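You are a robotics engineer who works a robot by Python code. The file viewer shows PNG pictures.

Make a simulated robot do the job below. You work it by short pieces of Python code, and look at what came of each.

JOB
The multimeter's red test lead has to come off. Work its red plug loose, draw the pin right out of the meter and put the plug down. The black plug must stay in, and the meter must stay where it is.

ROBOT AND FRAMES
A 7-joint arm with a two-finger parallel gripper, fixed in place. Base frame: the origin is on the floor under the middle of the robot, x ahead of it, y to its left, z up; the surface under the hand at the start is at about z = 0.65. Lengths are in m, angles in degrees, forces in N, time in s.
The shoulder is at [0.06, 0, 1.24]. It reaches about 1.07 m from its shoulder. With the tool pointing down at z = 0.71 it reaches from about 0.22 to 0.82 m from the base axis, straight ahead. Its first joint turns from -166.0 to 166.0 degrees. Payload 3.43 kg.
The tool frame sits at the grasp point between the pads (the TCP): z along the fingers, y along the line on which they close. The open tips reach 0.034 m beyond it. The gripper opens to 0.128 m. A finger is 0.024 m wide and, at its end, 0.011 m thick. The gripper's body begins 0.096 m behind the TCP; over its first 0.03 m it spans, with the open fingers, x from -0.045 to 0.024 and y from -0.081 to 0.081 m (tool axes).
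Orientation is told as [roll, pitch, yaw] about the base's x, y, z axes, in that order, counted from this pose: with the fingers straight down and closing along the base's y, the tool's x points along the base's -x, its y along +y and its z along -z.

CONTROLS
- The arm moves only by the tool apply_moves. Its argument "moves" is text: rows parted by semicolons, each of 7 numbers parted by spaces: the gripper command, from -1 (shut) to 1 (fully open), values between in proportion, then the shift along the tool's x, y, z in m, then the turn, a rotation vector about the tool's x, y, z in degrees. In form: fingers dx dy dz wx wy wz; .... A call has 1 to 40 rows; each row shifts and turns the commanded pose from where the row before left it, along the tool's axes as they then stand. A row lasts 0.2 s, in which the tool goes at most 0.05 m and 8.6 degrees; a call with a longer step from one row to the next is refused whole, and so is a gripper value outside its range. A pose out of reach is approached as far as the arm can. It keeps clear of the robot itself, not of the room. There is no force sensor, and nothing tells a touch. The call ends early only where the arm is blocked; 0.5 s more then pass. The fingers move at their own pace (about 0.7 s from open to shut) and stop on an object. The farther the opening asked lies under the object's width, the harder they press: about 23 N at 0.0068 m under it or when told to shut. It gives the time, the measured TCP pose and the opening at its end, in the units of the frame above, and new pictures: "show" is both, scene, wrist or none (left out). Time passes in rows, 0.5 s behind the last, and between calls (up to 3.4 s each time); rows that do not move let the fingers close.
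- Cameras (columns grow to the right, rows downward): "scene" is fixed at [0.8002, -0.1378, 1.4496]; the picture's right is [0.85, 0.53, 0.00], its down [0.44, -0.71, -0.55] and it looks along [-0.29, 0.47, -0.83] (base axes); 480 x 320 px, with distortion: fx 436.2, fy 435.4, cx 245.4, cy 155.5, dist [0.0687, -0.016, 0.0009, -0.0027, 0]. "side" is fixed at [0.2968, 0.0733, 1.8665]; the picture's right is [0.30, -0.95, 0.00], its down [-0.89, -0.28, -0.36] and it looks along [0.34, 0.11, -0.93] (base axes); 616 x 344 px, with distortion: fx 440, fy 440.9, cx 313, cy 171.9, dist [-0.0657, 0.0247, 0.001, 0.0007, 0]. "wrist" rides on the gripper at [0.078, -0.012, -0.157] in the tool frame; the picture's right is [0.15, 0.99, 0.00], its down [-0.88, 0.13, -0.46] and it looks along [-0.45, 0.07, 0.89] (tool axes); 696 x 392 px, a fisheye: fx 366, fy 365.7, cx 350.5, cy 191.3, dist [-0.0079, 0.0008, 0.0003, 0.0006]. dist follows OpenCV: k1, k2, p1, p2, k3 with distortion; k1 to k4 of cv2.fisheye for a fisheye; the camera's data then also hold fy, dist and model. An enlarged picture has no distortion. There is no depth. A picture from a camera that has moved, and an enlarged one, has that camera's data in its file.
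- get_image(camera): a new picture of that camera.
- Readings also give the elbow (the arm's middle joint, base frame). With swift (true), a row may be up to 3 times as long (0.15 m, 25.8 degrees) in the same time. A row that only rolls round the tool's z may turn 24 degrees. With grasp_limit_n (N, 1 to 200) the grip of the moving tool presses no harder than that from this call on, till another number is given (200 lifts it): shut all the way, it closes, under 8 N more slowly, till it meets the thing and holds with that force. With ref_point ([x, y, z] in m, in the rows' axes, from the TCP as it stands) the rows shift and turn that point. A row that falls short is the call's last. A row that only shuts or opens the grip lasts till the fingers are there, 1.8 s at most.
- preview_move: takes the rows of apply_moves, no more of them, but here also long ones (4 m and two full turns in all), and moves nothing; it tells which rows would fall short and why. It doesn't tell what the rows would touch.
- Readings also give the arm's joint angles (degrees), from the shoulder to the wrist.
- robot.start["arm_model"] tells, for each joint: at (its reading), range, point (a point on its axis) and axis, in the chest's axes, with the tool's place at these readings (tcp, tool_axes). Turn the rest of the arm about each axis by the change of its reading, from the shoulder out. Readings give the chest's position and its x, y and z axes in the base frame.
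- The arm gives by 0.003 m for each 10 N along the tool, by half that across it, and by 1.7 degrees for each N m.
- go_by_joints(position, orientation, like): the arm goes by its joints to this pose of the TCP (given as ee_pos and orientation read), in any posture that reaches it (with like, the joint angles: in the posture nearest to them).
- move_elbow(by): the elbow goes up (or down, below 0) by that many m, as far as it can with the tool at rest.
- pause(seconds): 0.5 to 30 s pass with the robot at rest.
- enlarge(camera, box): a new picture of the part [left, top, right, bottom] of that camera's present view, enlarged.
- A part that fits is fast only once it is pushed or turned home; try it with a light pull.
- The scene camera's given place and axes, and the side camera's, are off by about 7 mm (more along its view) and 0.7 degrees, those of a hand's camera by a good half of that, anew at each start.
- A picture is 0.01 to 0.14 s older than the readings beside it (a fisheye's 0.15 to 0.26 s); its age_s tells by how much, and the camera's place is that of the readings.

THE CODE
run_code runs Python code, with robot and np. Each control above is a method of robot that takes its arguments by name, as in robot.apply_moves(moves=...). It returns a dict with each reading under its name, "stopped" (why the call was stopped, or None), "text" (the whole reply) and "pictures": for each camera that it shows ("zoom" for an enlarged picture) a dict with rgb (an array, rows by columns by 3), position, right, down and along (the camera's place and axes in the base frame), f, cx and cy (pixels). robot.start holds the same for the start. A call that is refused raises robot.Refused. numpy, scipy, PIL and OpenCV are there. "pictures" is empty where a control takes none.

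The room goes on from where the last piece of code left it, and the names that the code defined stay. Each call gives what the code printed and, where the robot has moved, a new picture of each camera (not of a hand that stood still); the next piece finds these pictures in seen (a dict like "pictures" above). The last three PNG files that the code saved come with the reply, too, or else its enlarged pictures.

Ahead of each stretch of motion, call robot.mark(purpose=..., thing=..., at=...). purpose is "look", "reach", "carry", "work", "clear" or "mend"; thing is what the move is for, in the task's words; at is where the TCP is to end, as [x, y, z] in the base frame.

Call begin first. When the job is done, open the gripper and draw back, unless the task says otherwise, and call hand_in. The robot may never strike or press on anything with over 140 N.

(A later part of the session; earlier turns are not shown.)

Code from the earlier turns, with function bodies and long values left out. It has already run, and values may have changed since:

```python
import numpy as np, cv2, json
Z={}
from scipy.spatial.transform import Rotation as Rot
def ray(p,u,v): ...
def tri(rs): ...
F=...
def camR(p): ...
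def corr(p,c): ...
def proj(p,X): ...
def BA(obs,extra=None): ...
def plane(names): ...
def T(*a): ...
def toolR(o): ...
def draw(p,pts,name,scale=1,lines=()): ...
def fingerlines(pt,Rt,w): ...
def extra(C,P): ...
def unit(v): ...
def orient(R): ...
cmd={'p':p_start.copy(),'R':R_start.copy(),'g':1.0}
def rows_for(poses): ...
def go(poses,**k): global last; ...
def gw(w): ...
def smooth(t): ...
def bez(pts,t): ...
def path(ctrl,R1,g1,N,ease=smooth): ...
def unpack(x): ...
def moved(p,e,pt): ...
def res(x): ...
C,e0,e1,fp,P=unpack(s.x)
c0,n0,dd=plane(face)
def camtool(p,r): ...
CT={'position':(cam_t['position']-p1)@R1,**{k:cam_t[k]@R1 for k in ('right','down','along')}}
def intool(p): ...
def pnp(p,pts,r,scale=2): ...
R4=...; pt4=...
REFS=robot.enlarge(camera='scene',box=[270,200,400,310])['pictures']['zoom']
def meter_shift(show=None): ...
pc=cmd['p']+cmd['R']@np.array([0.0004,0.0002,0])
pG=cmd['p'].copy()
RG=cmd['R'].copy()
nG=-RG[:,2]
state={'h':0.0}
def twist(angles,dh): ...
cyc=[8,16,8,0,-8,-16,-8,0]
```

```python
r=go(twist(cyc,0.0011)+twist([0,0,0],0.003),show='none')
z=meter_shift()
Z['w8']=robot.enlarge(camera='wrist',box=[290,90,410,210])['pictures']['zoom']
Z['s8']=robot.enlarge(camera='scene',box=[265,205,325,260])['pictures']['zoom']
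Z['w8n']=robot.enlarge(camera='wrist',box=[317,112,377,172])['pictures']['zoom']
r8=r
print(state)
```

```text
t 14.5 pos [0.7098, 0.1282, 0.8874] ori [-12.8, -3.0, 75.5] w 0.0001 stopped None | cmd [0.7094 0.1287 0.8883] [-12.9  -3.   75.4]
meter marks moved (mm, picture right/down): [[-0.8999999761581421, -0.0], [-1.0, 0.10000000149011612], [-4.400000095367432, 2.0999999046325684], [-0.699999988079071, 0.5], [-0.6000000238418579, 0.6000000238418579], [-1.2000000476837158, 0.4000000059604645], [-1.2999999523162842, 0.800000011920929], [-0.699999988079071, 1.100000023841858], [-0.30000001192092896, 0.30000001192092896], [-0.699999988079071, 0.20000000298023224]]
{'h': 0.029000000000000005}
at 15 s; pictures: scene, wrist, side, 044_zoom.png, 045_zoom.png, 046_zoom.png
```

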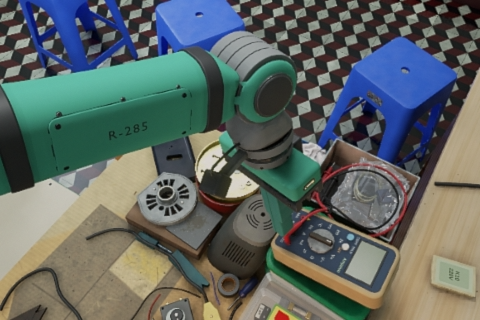

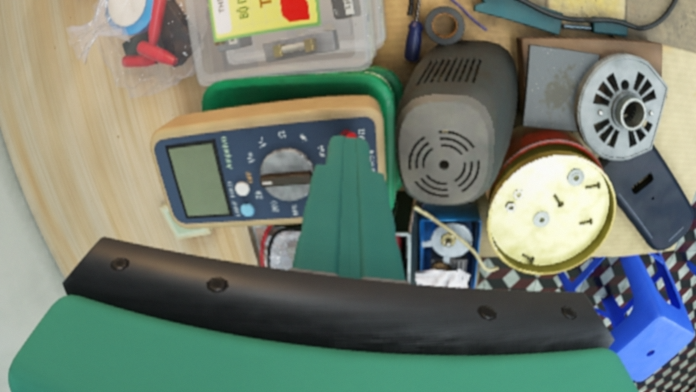

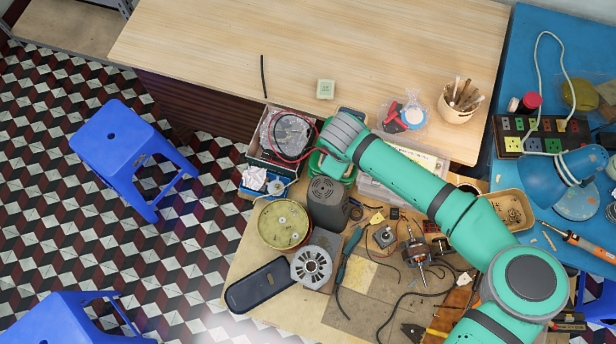

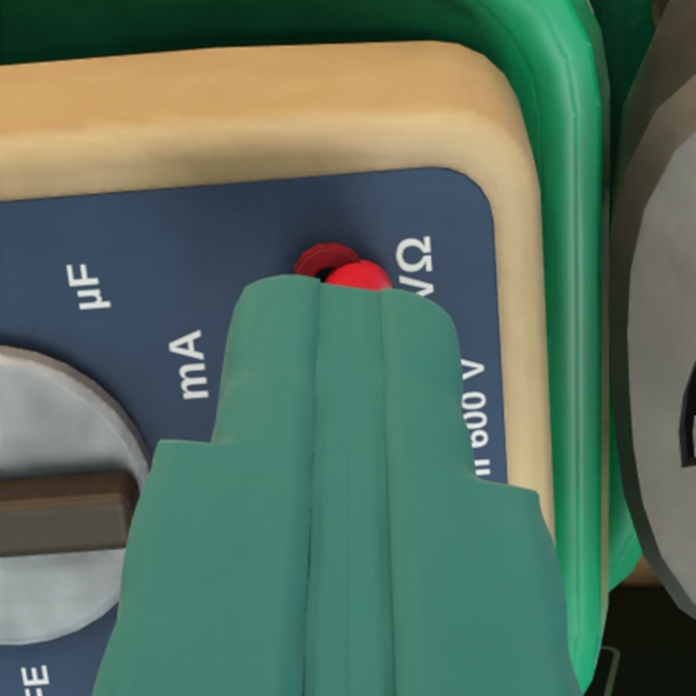

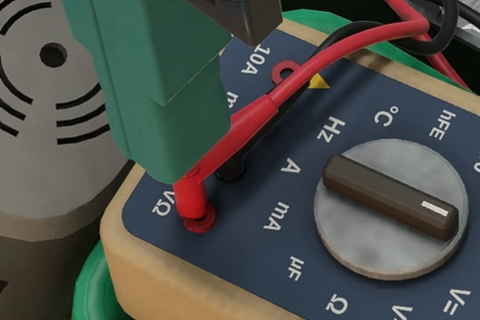

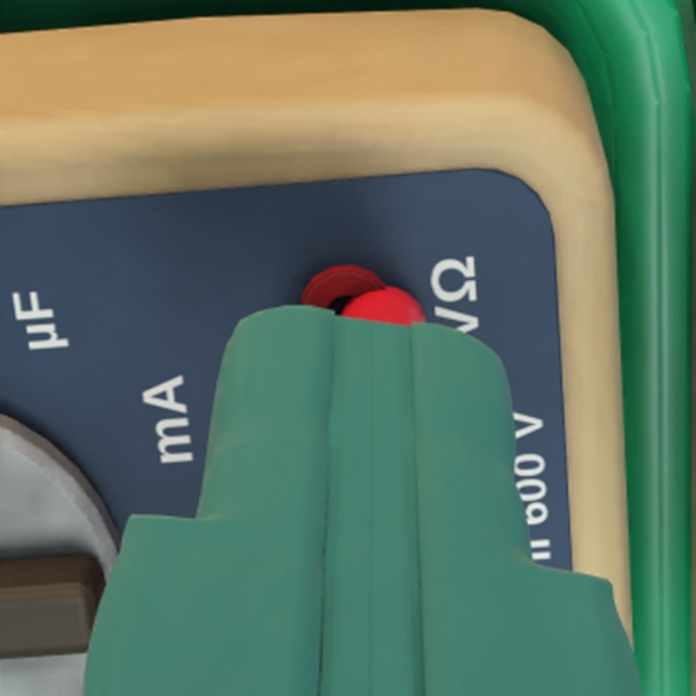

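```python
Z['s9']=robot.enlarge(camera='scene',box=[272,216,312,252])['pictures']['zoom']
Z['s9W']=robot.enlarge(camera='scene',box=[270,150,420,260])['pictures']['zoom']
Z['d9']=robot.enlarge(camera='side',box=[290,130,370,190])['pictures']['zoom']
draw(corr(Z['s9'],C['scene']),[P['top'],P['base'],P['sleeve']],'s9.png',3)
draw(Z['s9W'],[],'s9W.png',3)
draw(Z['d9'],[],'d9.png',2)
print({a:b for a,b in Z['s9'].items() if a!='rgb'})
```

```text
{'position': array([ 0.8002, -0.1378,  1.4496]), 'right': array([0.8486, 0.5291, 0.    ]), 'down': array([ 0.4402, -0.7059, -0.5549]), 'along': array([-0.2936,  0.4708, -0.8319]), 'f': 3886.8, 'cx': -175.0, 'cy': -538.6, 'age_s': 0.083}
at 15 s; pictures: s9.png, s9W.png, d9.png
```

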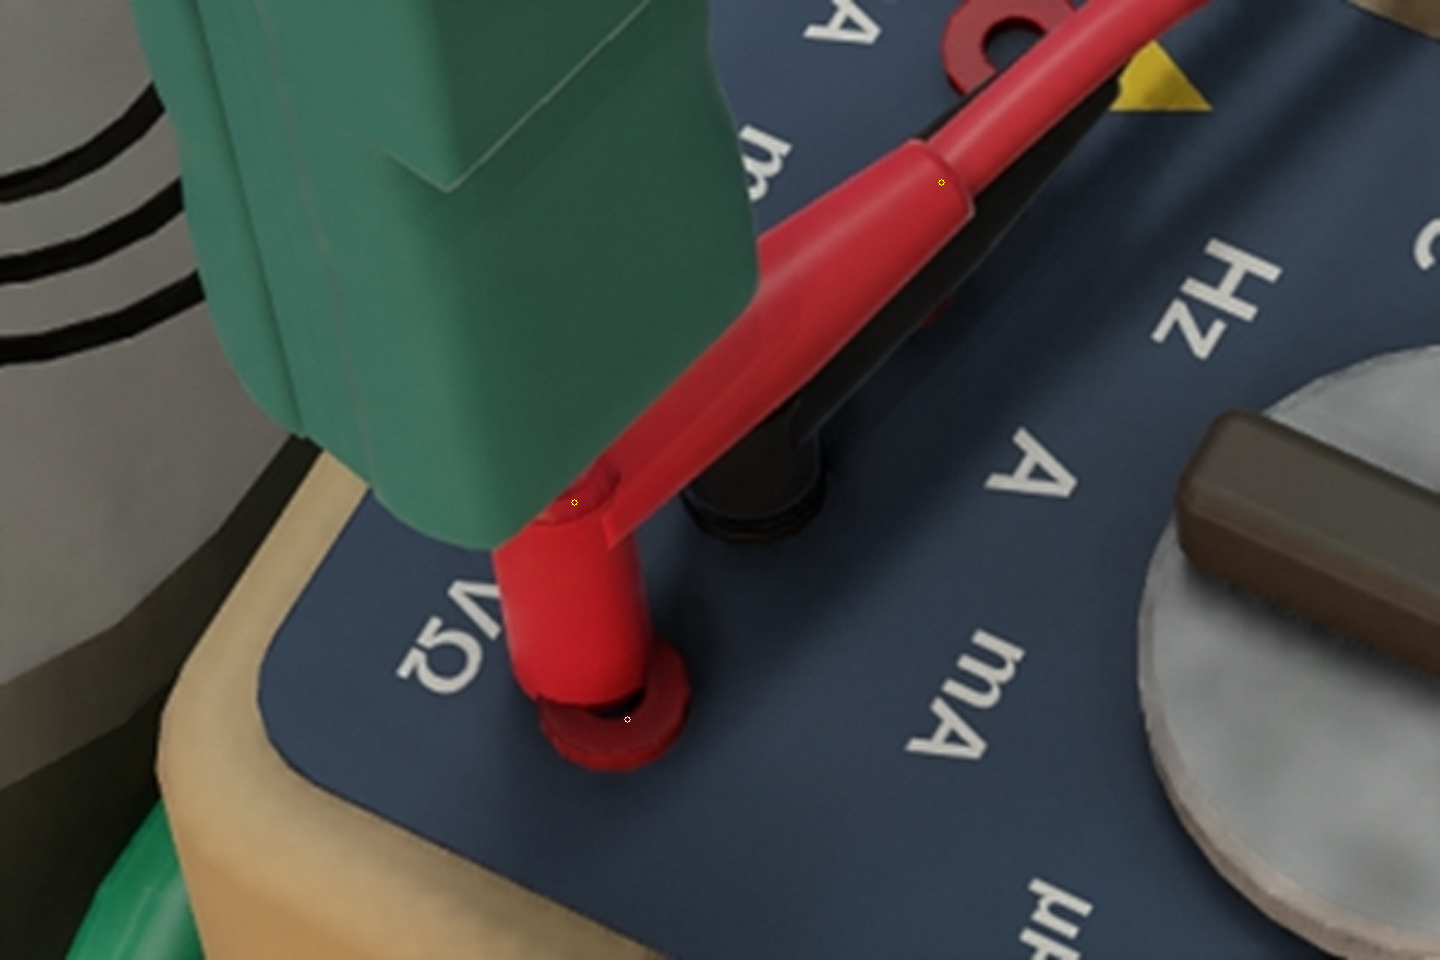

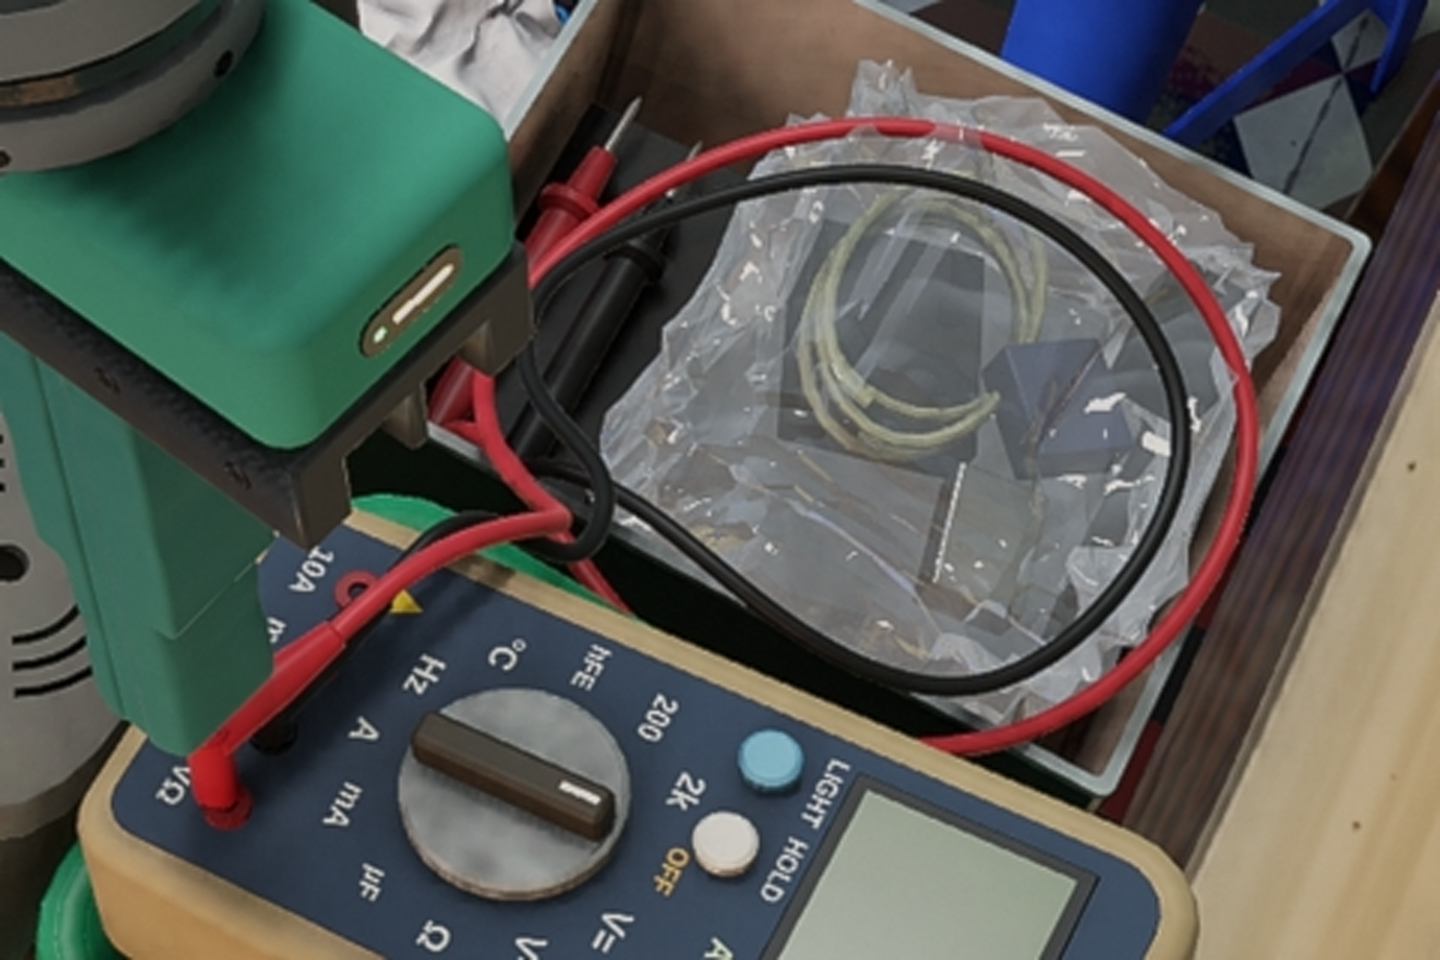

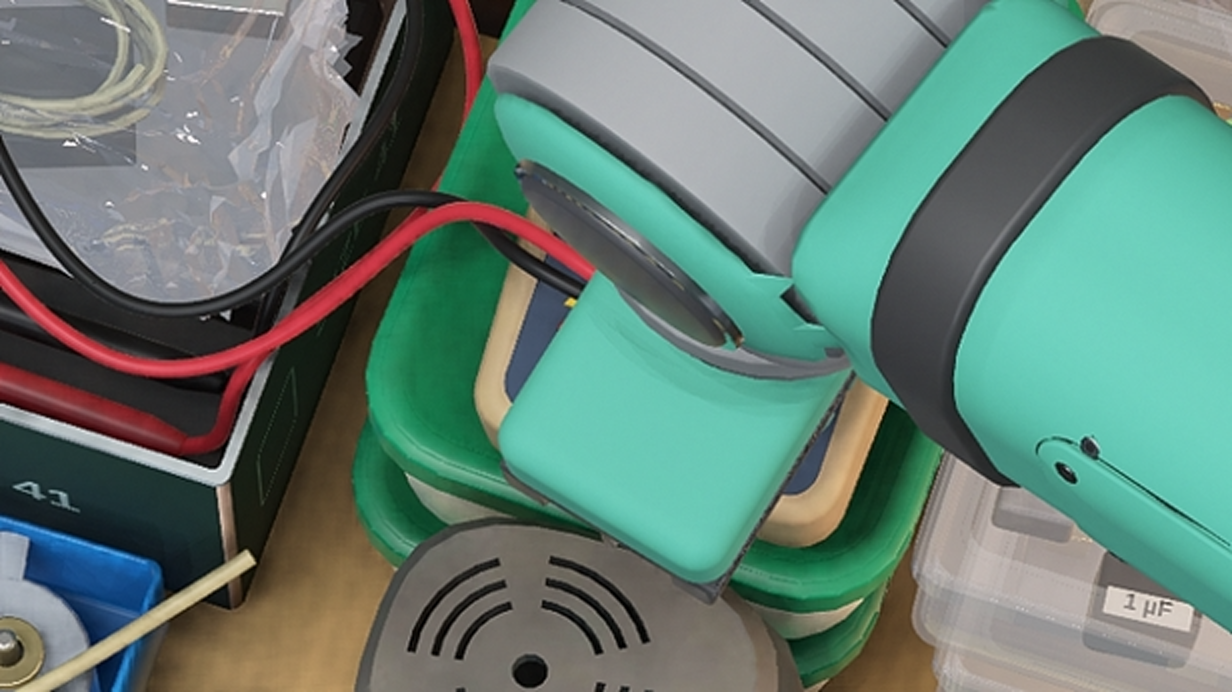

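```python
robot.mark(purpose='mend',thing='red plug',at=[float(x) for x in (pG-nG*0.005).round(4)])
g=gw(0.028)
r=go([(g,pG+nG*0.027,RG),(g,pG+nG*0.024,RG),(g,pG+nG*0.022,RG)],show='none')
r10=r
Z['w10']=robot.enlarge(camera='wrist',box=[290,90,410,210])['pictures']['zoom']
Z['s10']=robot.enlarge(camera='scene',box=[272,216,312,252])['pictures']['zoom']
draw(corr(Z['w10'],C['wrist']),[P[k] for k in list(F)+['base']],'w10.png',2)
draw(corr(Z['s10'],C['scene']),[P['top'],P['base'],P['sleeve']],'s10.png',3)
```

```text
t 15.4 pos [0.7117, 0.1285, 0.882] ori [-12.8, -3.0, 75.5] w 0.028 stopped None | cmd [0.711  0.1286 0.8815] [-12.9  -3.   75.4]
at 15 s; pictures: scene, wrist, side, w10.png, s10.png
```

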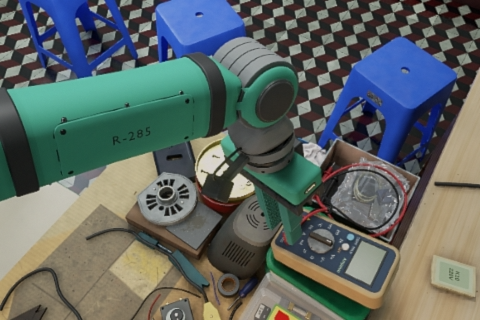

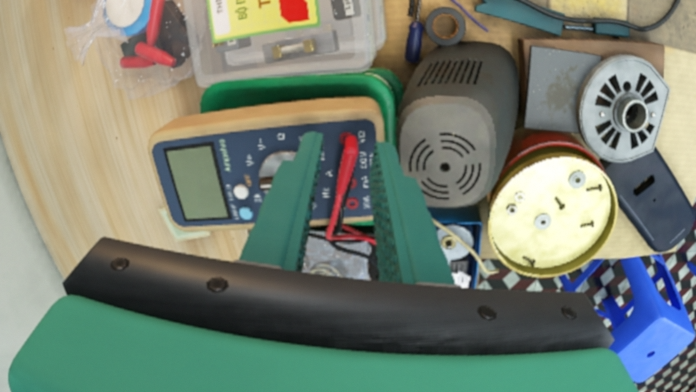

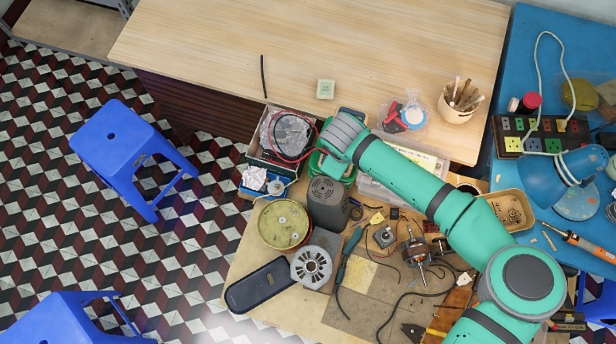

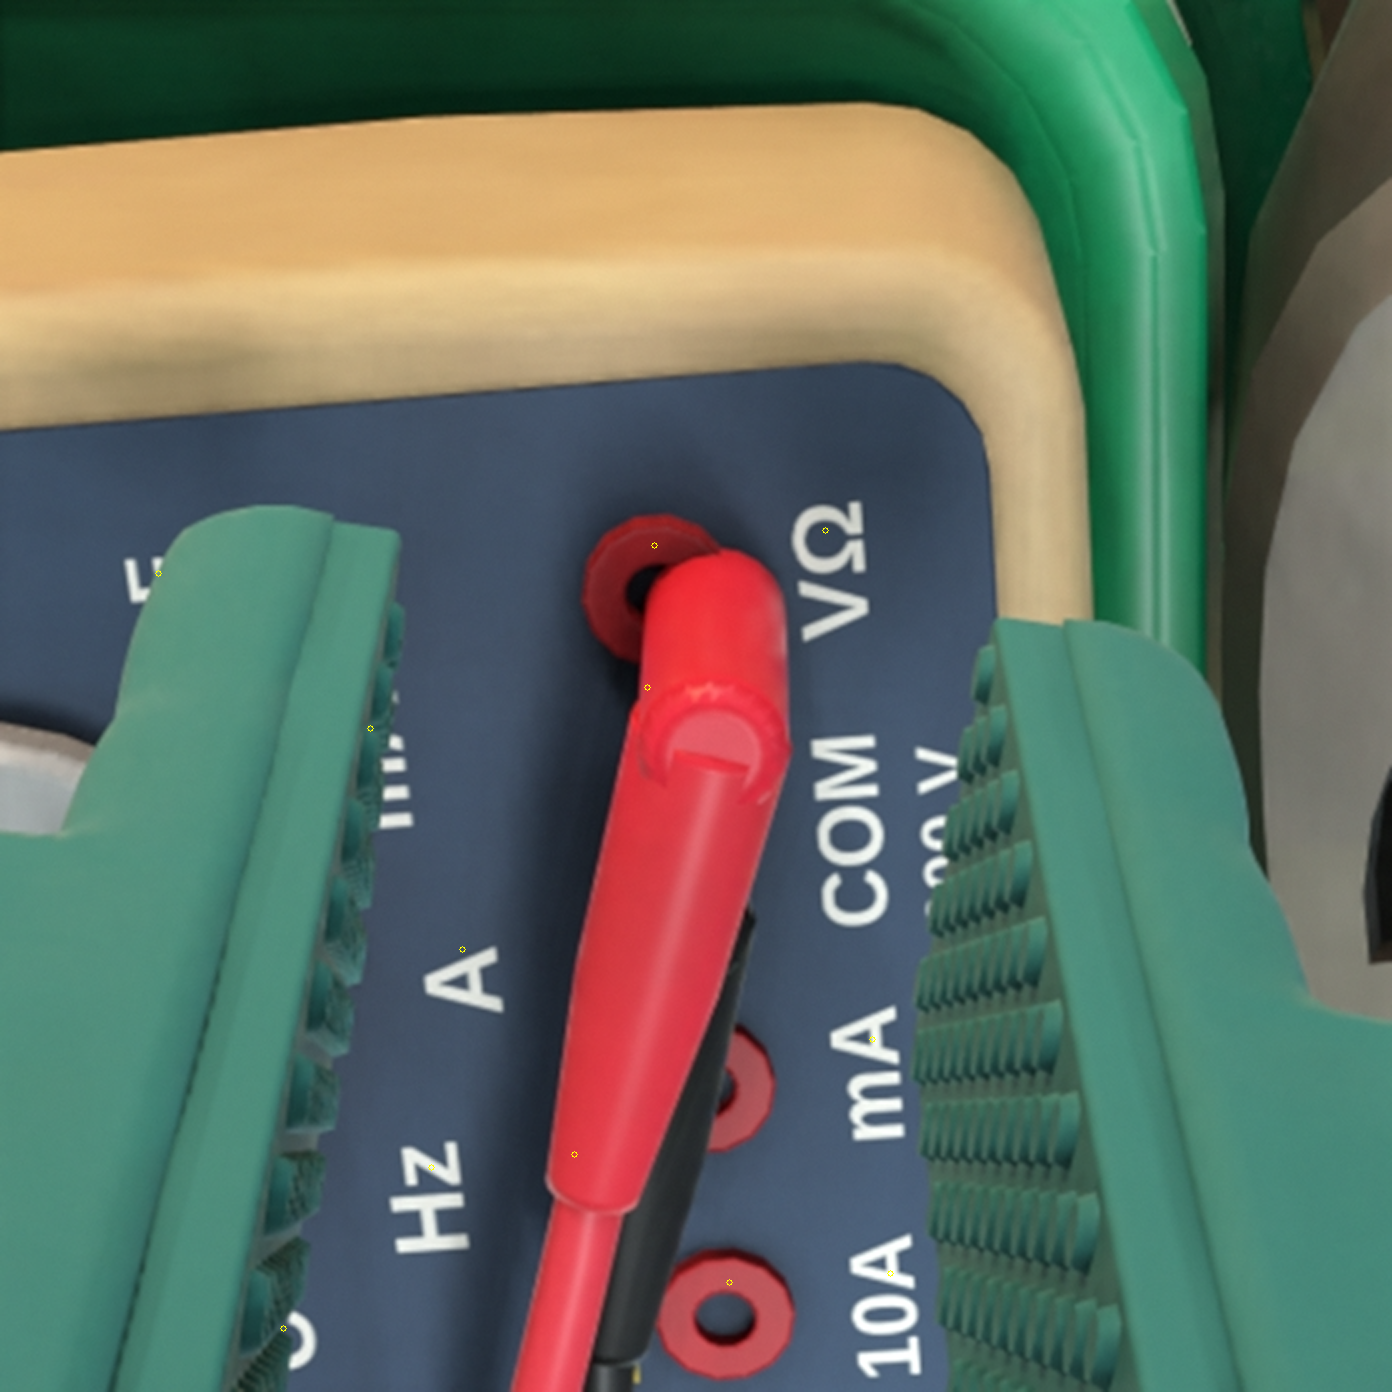

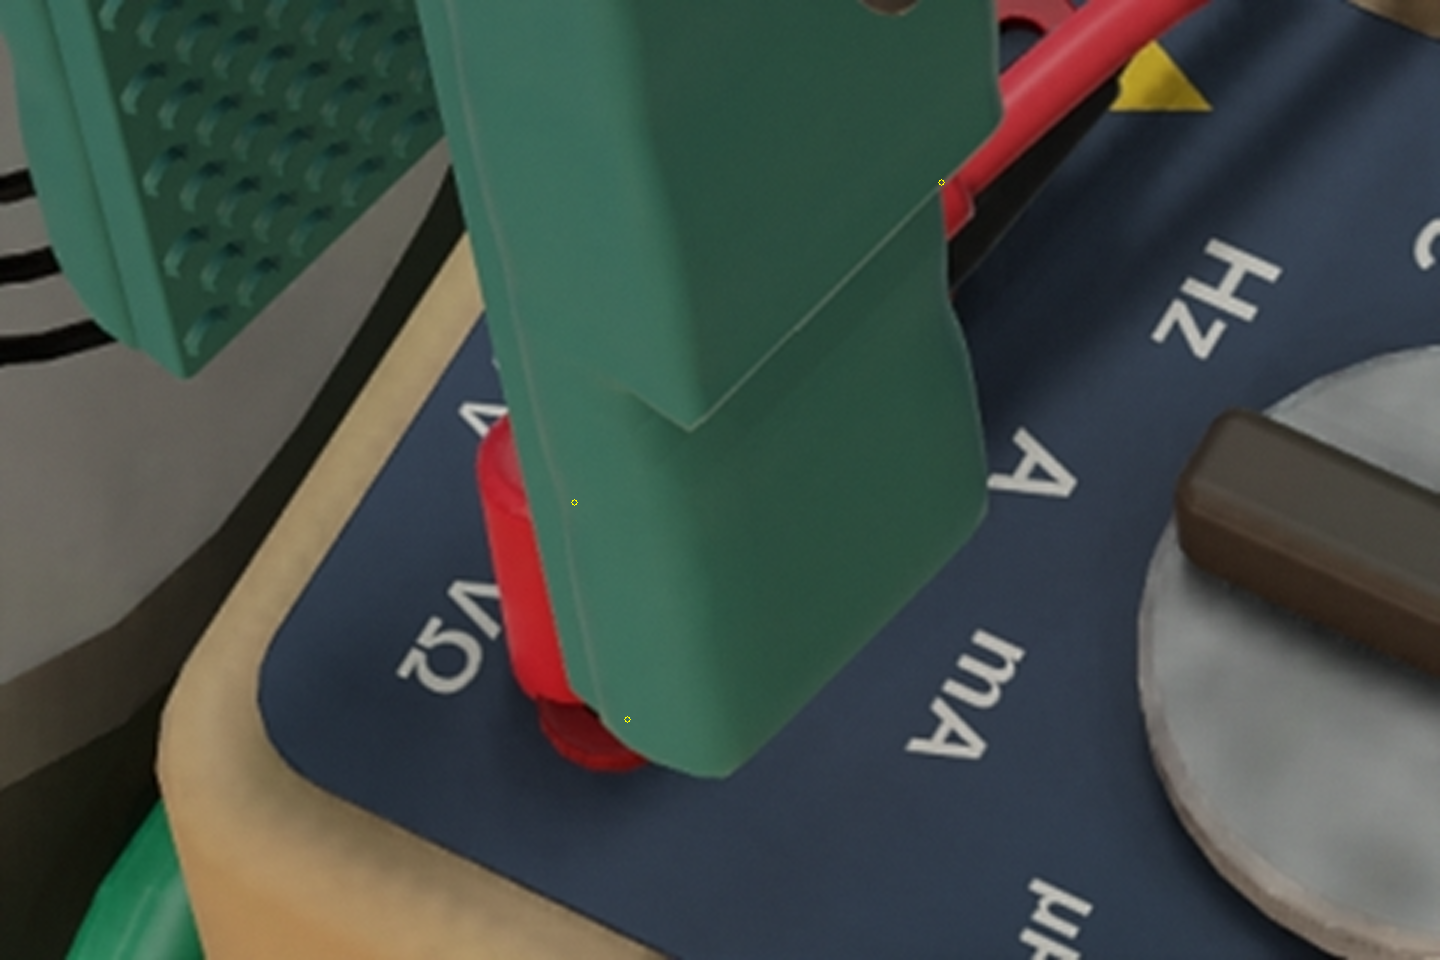

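```python
pt10,R10=pnp(Z['w10'],{'A':(464,980),'Hz':(430,1197),'lV':(830,571),'s10A':(726,1314),'lmA':(868,1073),'l10A':(883,1306)},r10)
def wcam(p,pt,Rt):
    q=dict(p);q['position']=pt+Rt@CT['position']
    for k in ('right','down','along'): q[k]=Rt@CT[k]
    return q
qw=wcam(Z['w10'],pt10,R10)
qs=corr(Z['s9'],C['scene'])
dd=np.array([(np.array(uv)-1)/3-proj(qs,P[k]) for k,uv in {'A':(1032,466),'Hz':(1217,298),'mAd':(965,696)}.items()]);print(dd)
qs['cx']+=dd.mean(0)[0];qs['cy']+=dd.mean(0)[1]
Q={}
for k,(a_,b_) in {'top':((714,745),(547,460)),'sleeve':((594,1190),(940,180)),'bot':((715,618),(579,645)),'ring':((655,590),(613,692))}.items():
    x,e=tri([ray(qw,(a_[0]-.5)/2,(a_[1]-.5)/2),ray(qs,(b_[0]-1)/3,(b_[1]-1)/3)]);Q[k]=x
    print(k,x.round(4),np.round(e,4),'h',round((x-c0)@n0,4),'in old grasp frame',((x-pt4)@R4).round(4))
btop=P['top']+(P['s10A']-Q['ring'])/3-n0*0.0118
print('black top',((btop-pt4)@R4).round(4))
print('pose now rel. old grasp frame',((pt10-pt4)@R4).round(4))
```

```text
[[-3.77038312 -2.93639334]
 [-1.12813319 -1.29891526]
 [-4.6771024  -3.08846051]]
top [0.7207 0.1311 0.83  ] [0.0002 0.0002] h 0.0209 in old grasp frame [-0.0015  0.0042  0.0285]
sleeve [0.7318 0.1599 0.8282] [0.0002 0.0002] h 0.0168 in old grasp frame [-0.032   0.0017  0.0327]
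bot [0.7253 0.1305 0.8102] [0. 0.] h 0.0006 in old grasp frame [-0.0009  0.0043  0.0488]
ring [0.7285 0.1283 0.8114] [0.0001 0.0001] h 0.001 in old grasp frame [0.0003 0.0004 0.0484]
black top [-0.0155  0.0042  0.0366]
pose now rel. old grasp frame [ 0.0011  0.0008 -0.0244]
at 15 s; pictures: none, as the robot has not moved
```

```python
R2=RG@Rot.from_euler('z',4.7,degrees=True).as_matrix()
p_old=pG-RG@np.array([0.0004,0.0002,0])   # commanded pose that went with pt4
p2=p_old+RG@np.array([-0.0012,0.0042,0.0095])+R2@np.array([0.0042,0,0])
robot.mark(purpose='mend',thing='red plug',at=[float(x) for x in p2.round(4)])
ps=path([p2+nG*0.02,p2+nG*0.012,p2],R2,gw(0.022),6)
r=go(ps,show='none')
r11=r
Z['w11']=robot.enlarge(camera='wrist',box=[290,100,410,220])['pictures']['zoom']
Z['s11']=robot.enlarge(camera='scene',box=[265,215,325,275])['pictures']['zoom']
draw(Z['w11'],[],'w11.png',2);draw(Z['s11'],[],'s11.png',2)
z=meter_shift()
```

```text
t 17.1 pos [0.7131, 0.1275, 0.8502] ori [-12.7, -4.2, 71.0] w 0.0223 stopped None | cmd [0.7134 0.127  0.8498] [-12.6  -4.   70.8]
meter marks moved (mm, picture right/down): [[-0.8999999761581421, -0.0], [-1.0, 0.10000000149011612], [-6.300000190734863, 1.600000023841858], [-0.699999988079071, 0.4000000059604645], [-0.5, 0.6000000238418579], [-1.2000000476837158, 0.4000000059604645], [-1.2999999523162842, 0.800000011920929], [-0.699999988079071, 1.100000023841858], [-0.30000001192092896, 0.30000001192092896], [-0.699999988079071, 0.20000000298023224]]
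at 17 s; pictures: scene, wrist, side, w11.png, s11.png
```

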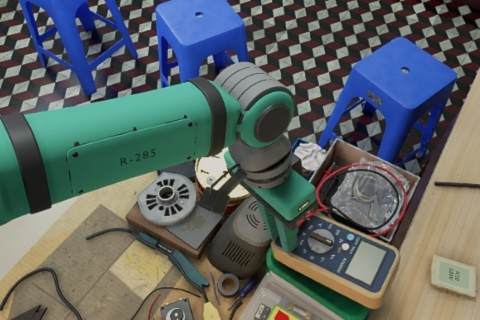

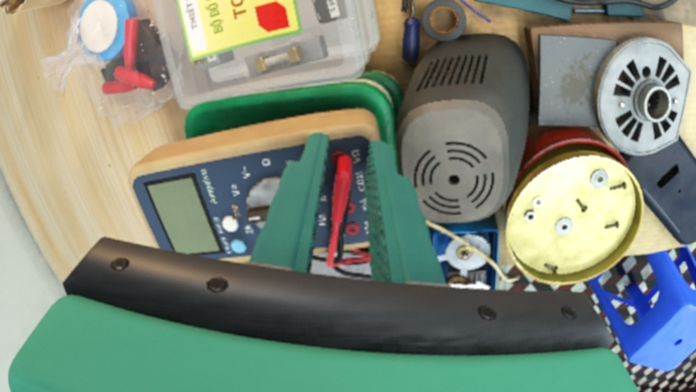

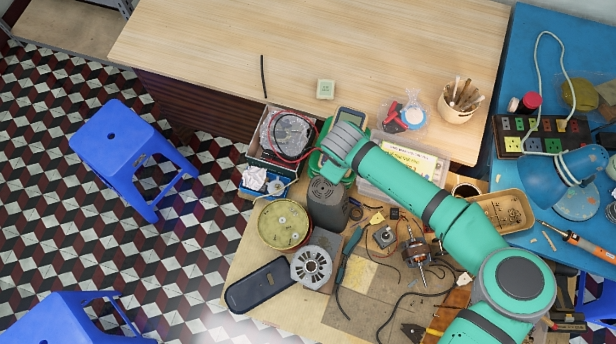

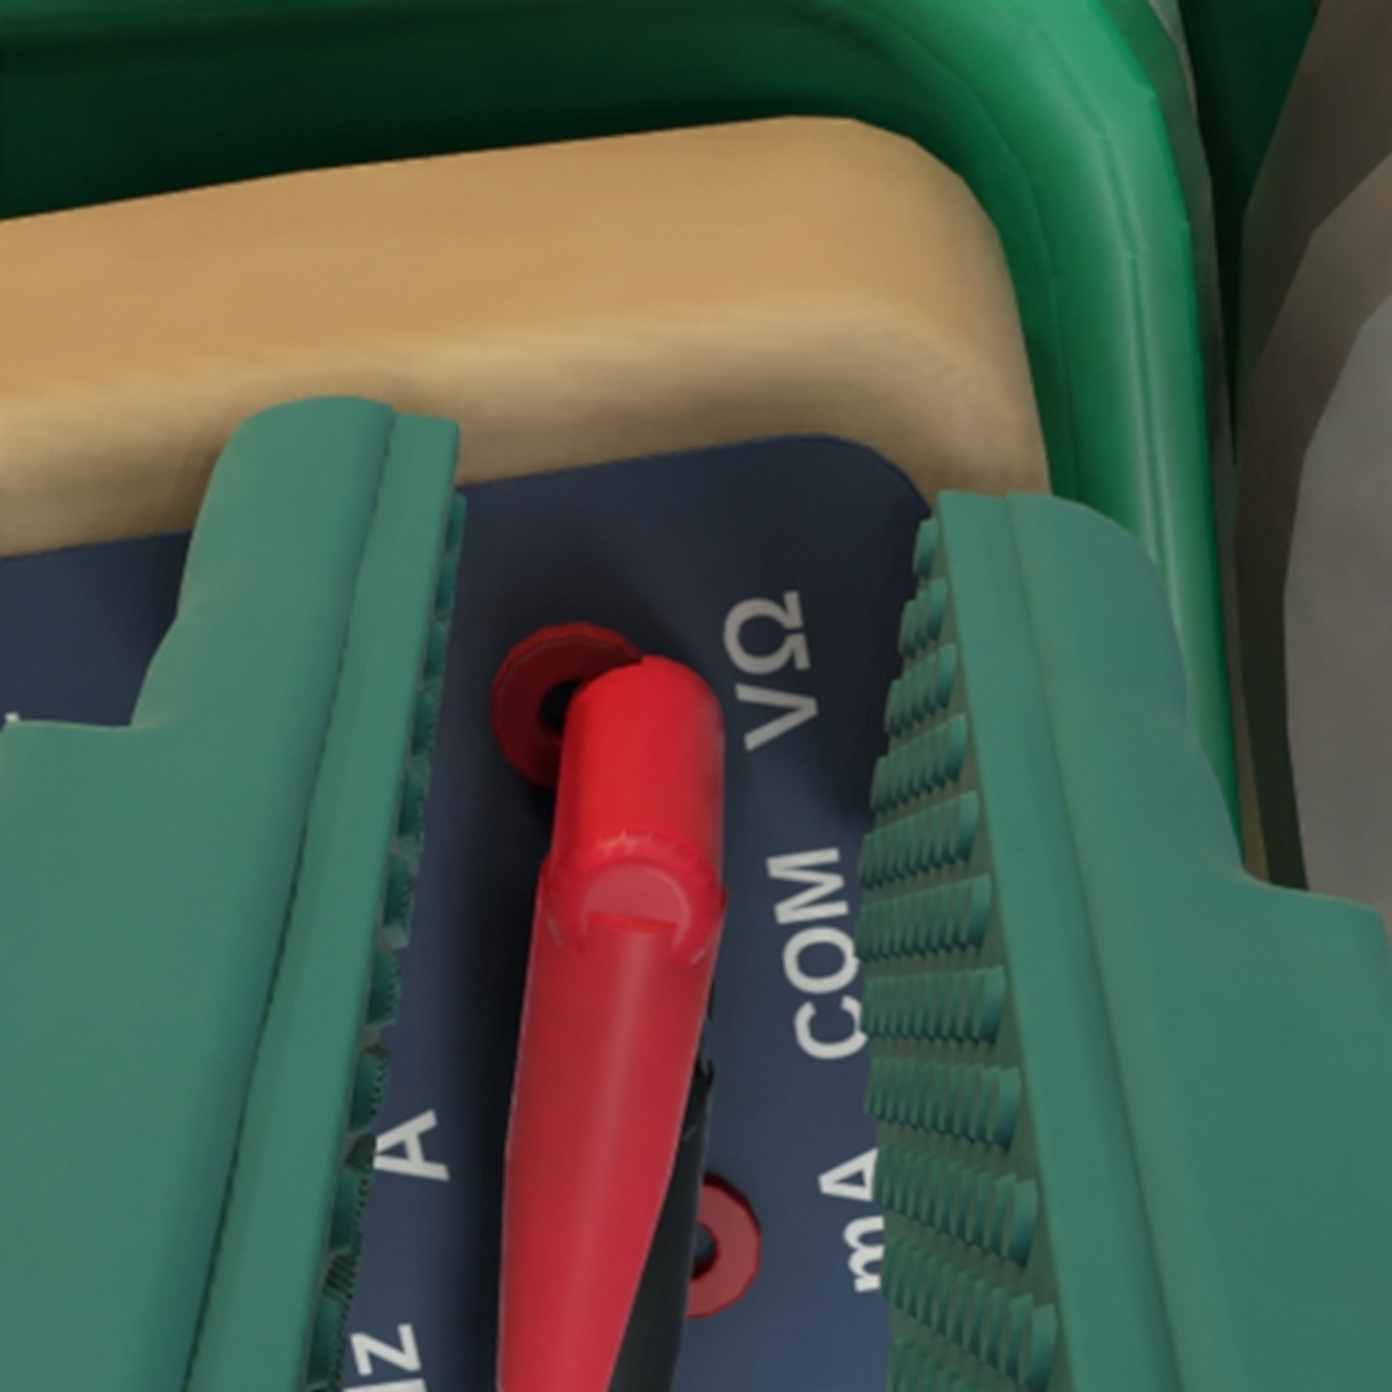

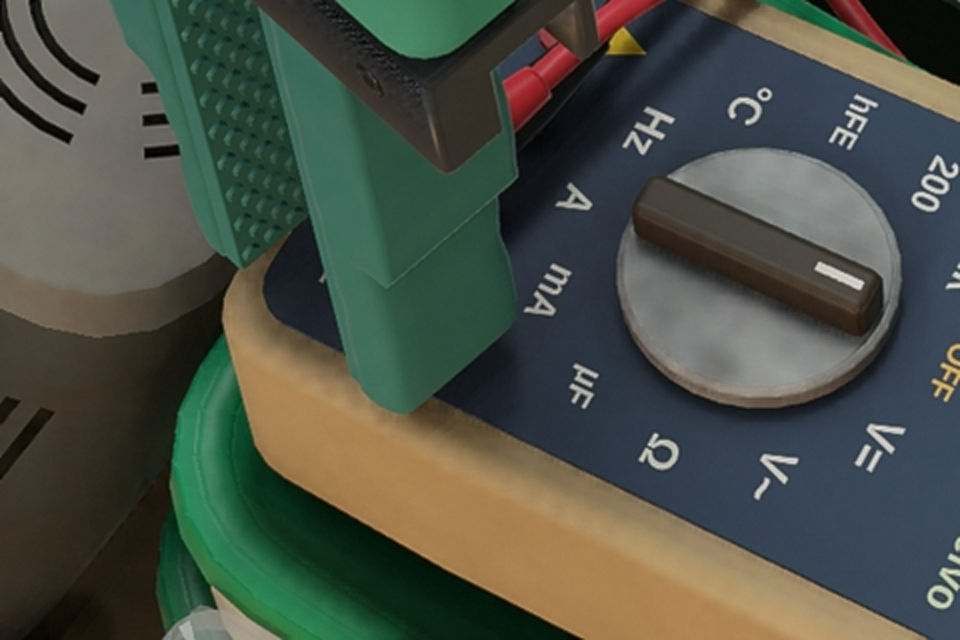

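```python
r=go([(-1,p2,R2),(-1,p2,R2)],grasp_limit_n=14,show='none')
Z['w12']=robot.enlarge(camera='wrist',box=[290,100,410,220])['pictures']['zoom']
if 0.005<r['width']<0.011:
    robot.mark(purpose='work',thing='red plug',at=[float(x) for x in (p2+nG*0.04).round(4)])
    r=go([(-1,p2+nG*h,R2) for h in (0.002,0.005,0.009,0.012)],show='none')
    Z['w13']=robot.enlarge(camera='wrist',box=[290,100,410,220])['pictures']['zoom']
z=meter_shift()
```

```text
t 18.1 pos [0.713, 0.1274, 0.8499] ori [-12.7, -4.2, 71.0] w 0.0081 stopped None | cmd [0.7134 0.127  0.8498] [-12.6  -4.   70.8]
t 19.2 pos [0.7105, 0.1281, 0.8618] ori [-12.9, -4.4, 71.0] w 0.008 stopped None | cmd [0.7107 0.1271 0.8614] [-12.6  -4.   70.8]
meter marks moved (mm, picture right/down): [[-0.8999999761581421, -0.10000000149011612], [-1.0, 0.10000000149011612], [-6.5, 1.600000023841858], [-0.699999988079071, 0.4000000059604645], [-0.6000000238418579, 0.6000000238418579], [-1.2000000476837158, 0.4000000059604645], [-1.2999999523162842, 0.800000011920929], [-0.800000011920929, 1.100000023841858], [-0.30000001192092896, 0.30000001192092896], [-0.699999988079071, 0.20000000298023224]]
at 19 s; pictures: scene, wrist, side, 061_zoom.png, 063_zoom.png, 064_zoom.png
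```

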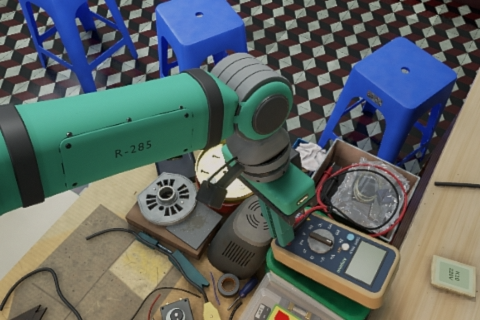

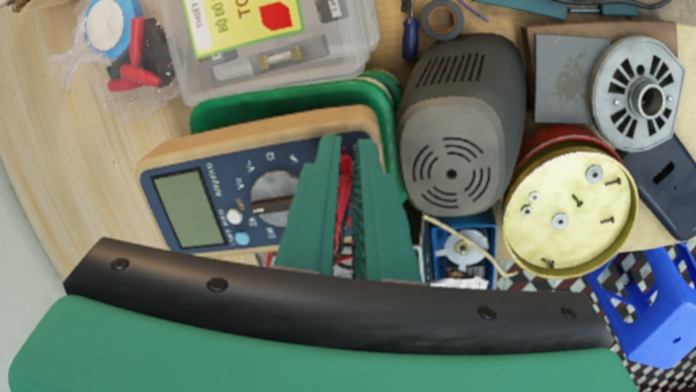

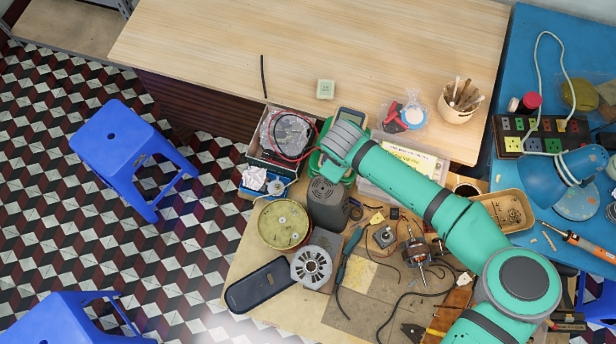

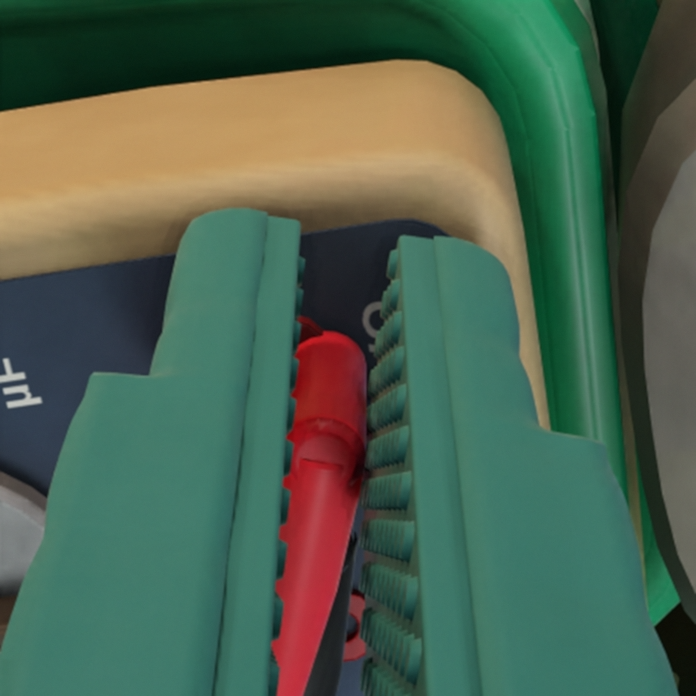

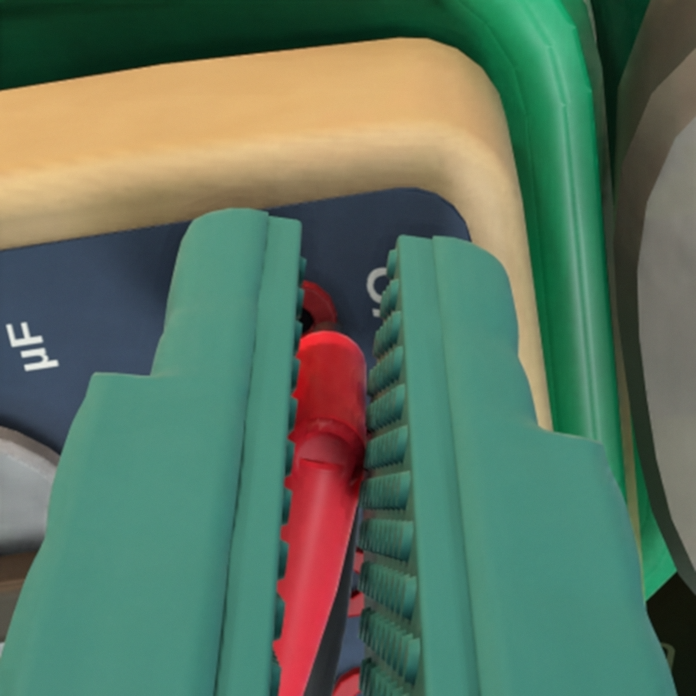

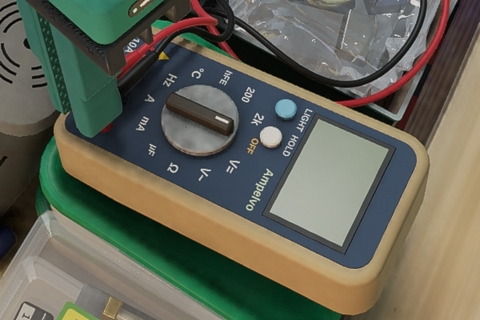

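```python
r=go([(-1,p2+nG*h,R2) for h in (0.015,0.019,0.024,0.029,0.034,0.038)],show='none')
r14=r
Z['w14']=robot.enlarge(camera='wrist',box=[290,90,410,210])['pictures']['zoom']
Z['s14']=robot.enlarge(camera='scene',box=[265,205,325,260])['pictures']['zoom']
Z['s14W']=robot.enlarge(camera='scene',box=[200,130,450,320])['pictures']['zoom']
z=meter_shift()
draw(Z['w14'],[],'w14.png',2);draw(Z['s14'],[],'s14.png',2);draw(Z['s14W'],[],'s14W.png',3)
```

```text
t 20.7 pos [0.7049, 0.1267, 0.8848] ori [-12.7, -4.4, 71.0] w 0.008 stopped None | cmd [0.7047 0.1273 0.8867] [-12.6  -4.   70.8]
meter marks moved (mm, picture right/down): [[-0.8999999761581421, -0.10000000149011612], [-1.0, 0.10000000149011612], [-6.300000190734863, 1.7999999523162842], [-0.699999988079071, 0.5], [-0.6000000238418579, 0.6000000238418579], [-1.2000000476837158, 0.4000000059604645], [-1.2999999523162842, 0.800000011920929], [-0.800000011920929, 1.100000023841858], [-0.30000001192092896, 0.30000001192092896], [-0.699999988079071, 0.20000000298023224]]
at 21 s; pictures: scene, wrist, side, w14.png, s14.png, s14W.png
```

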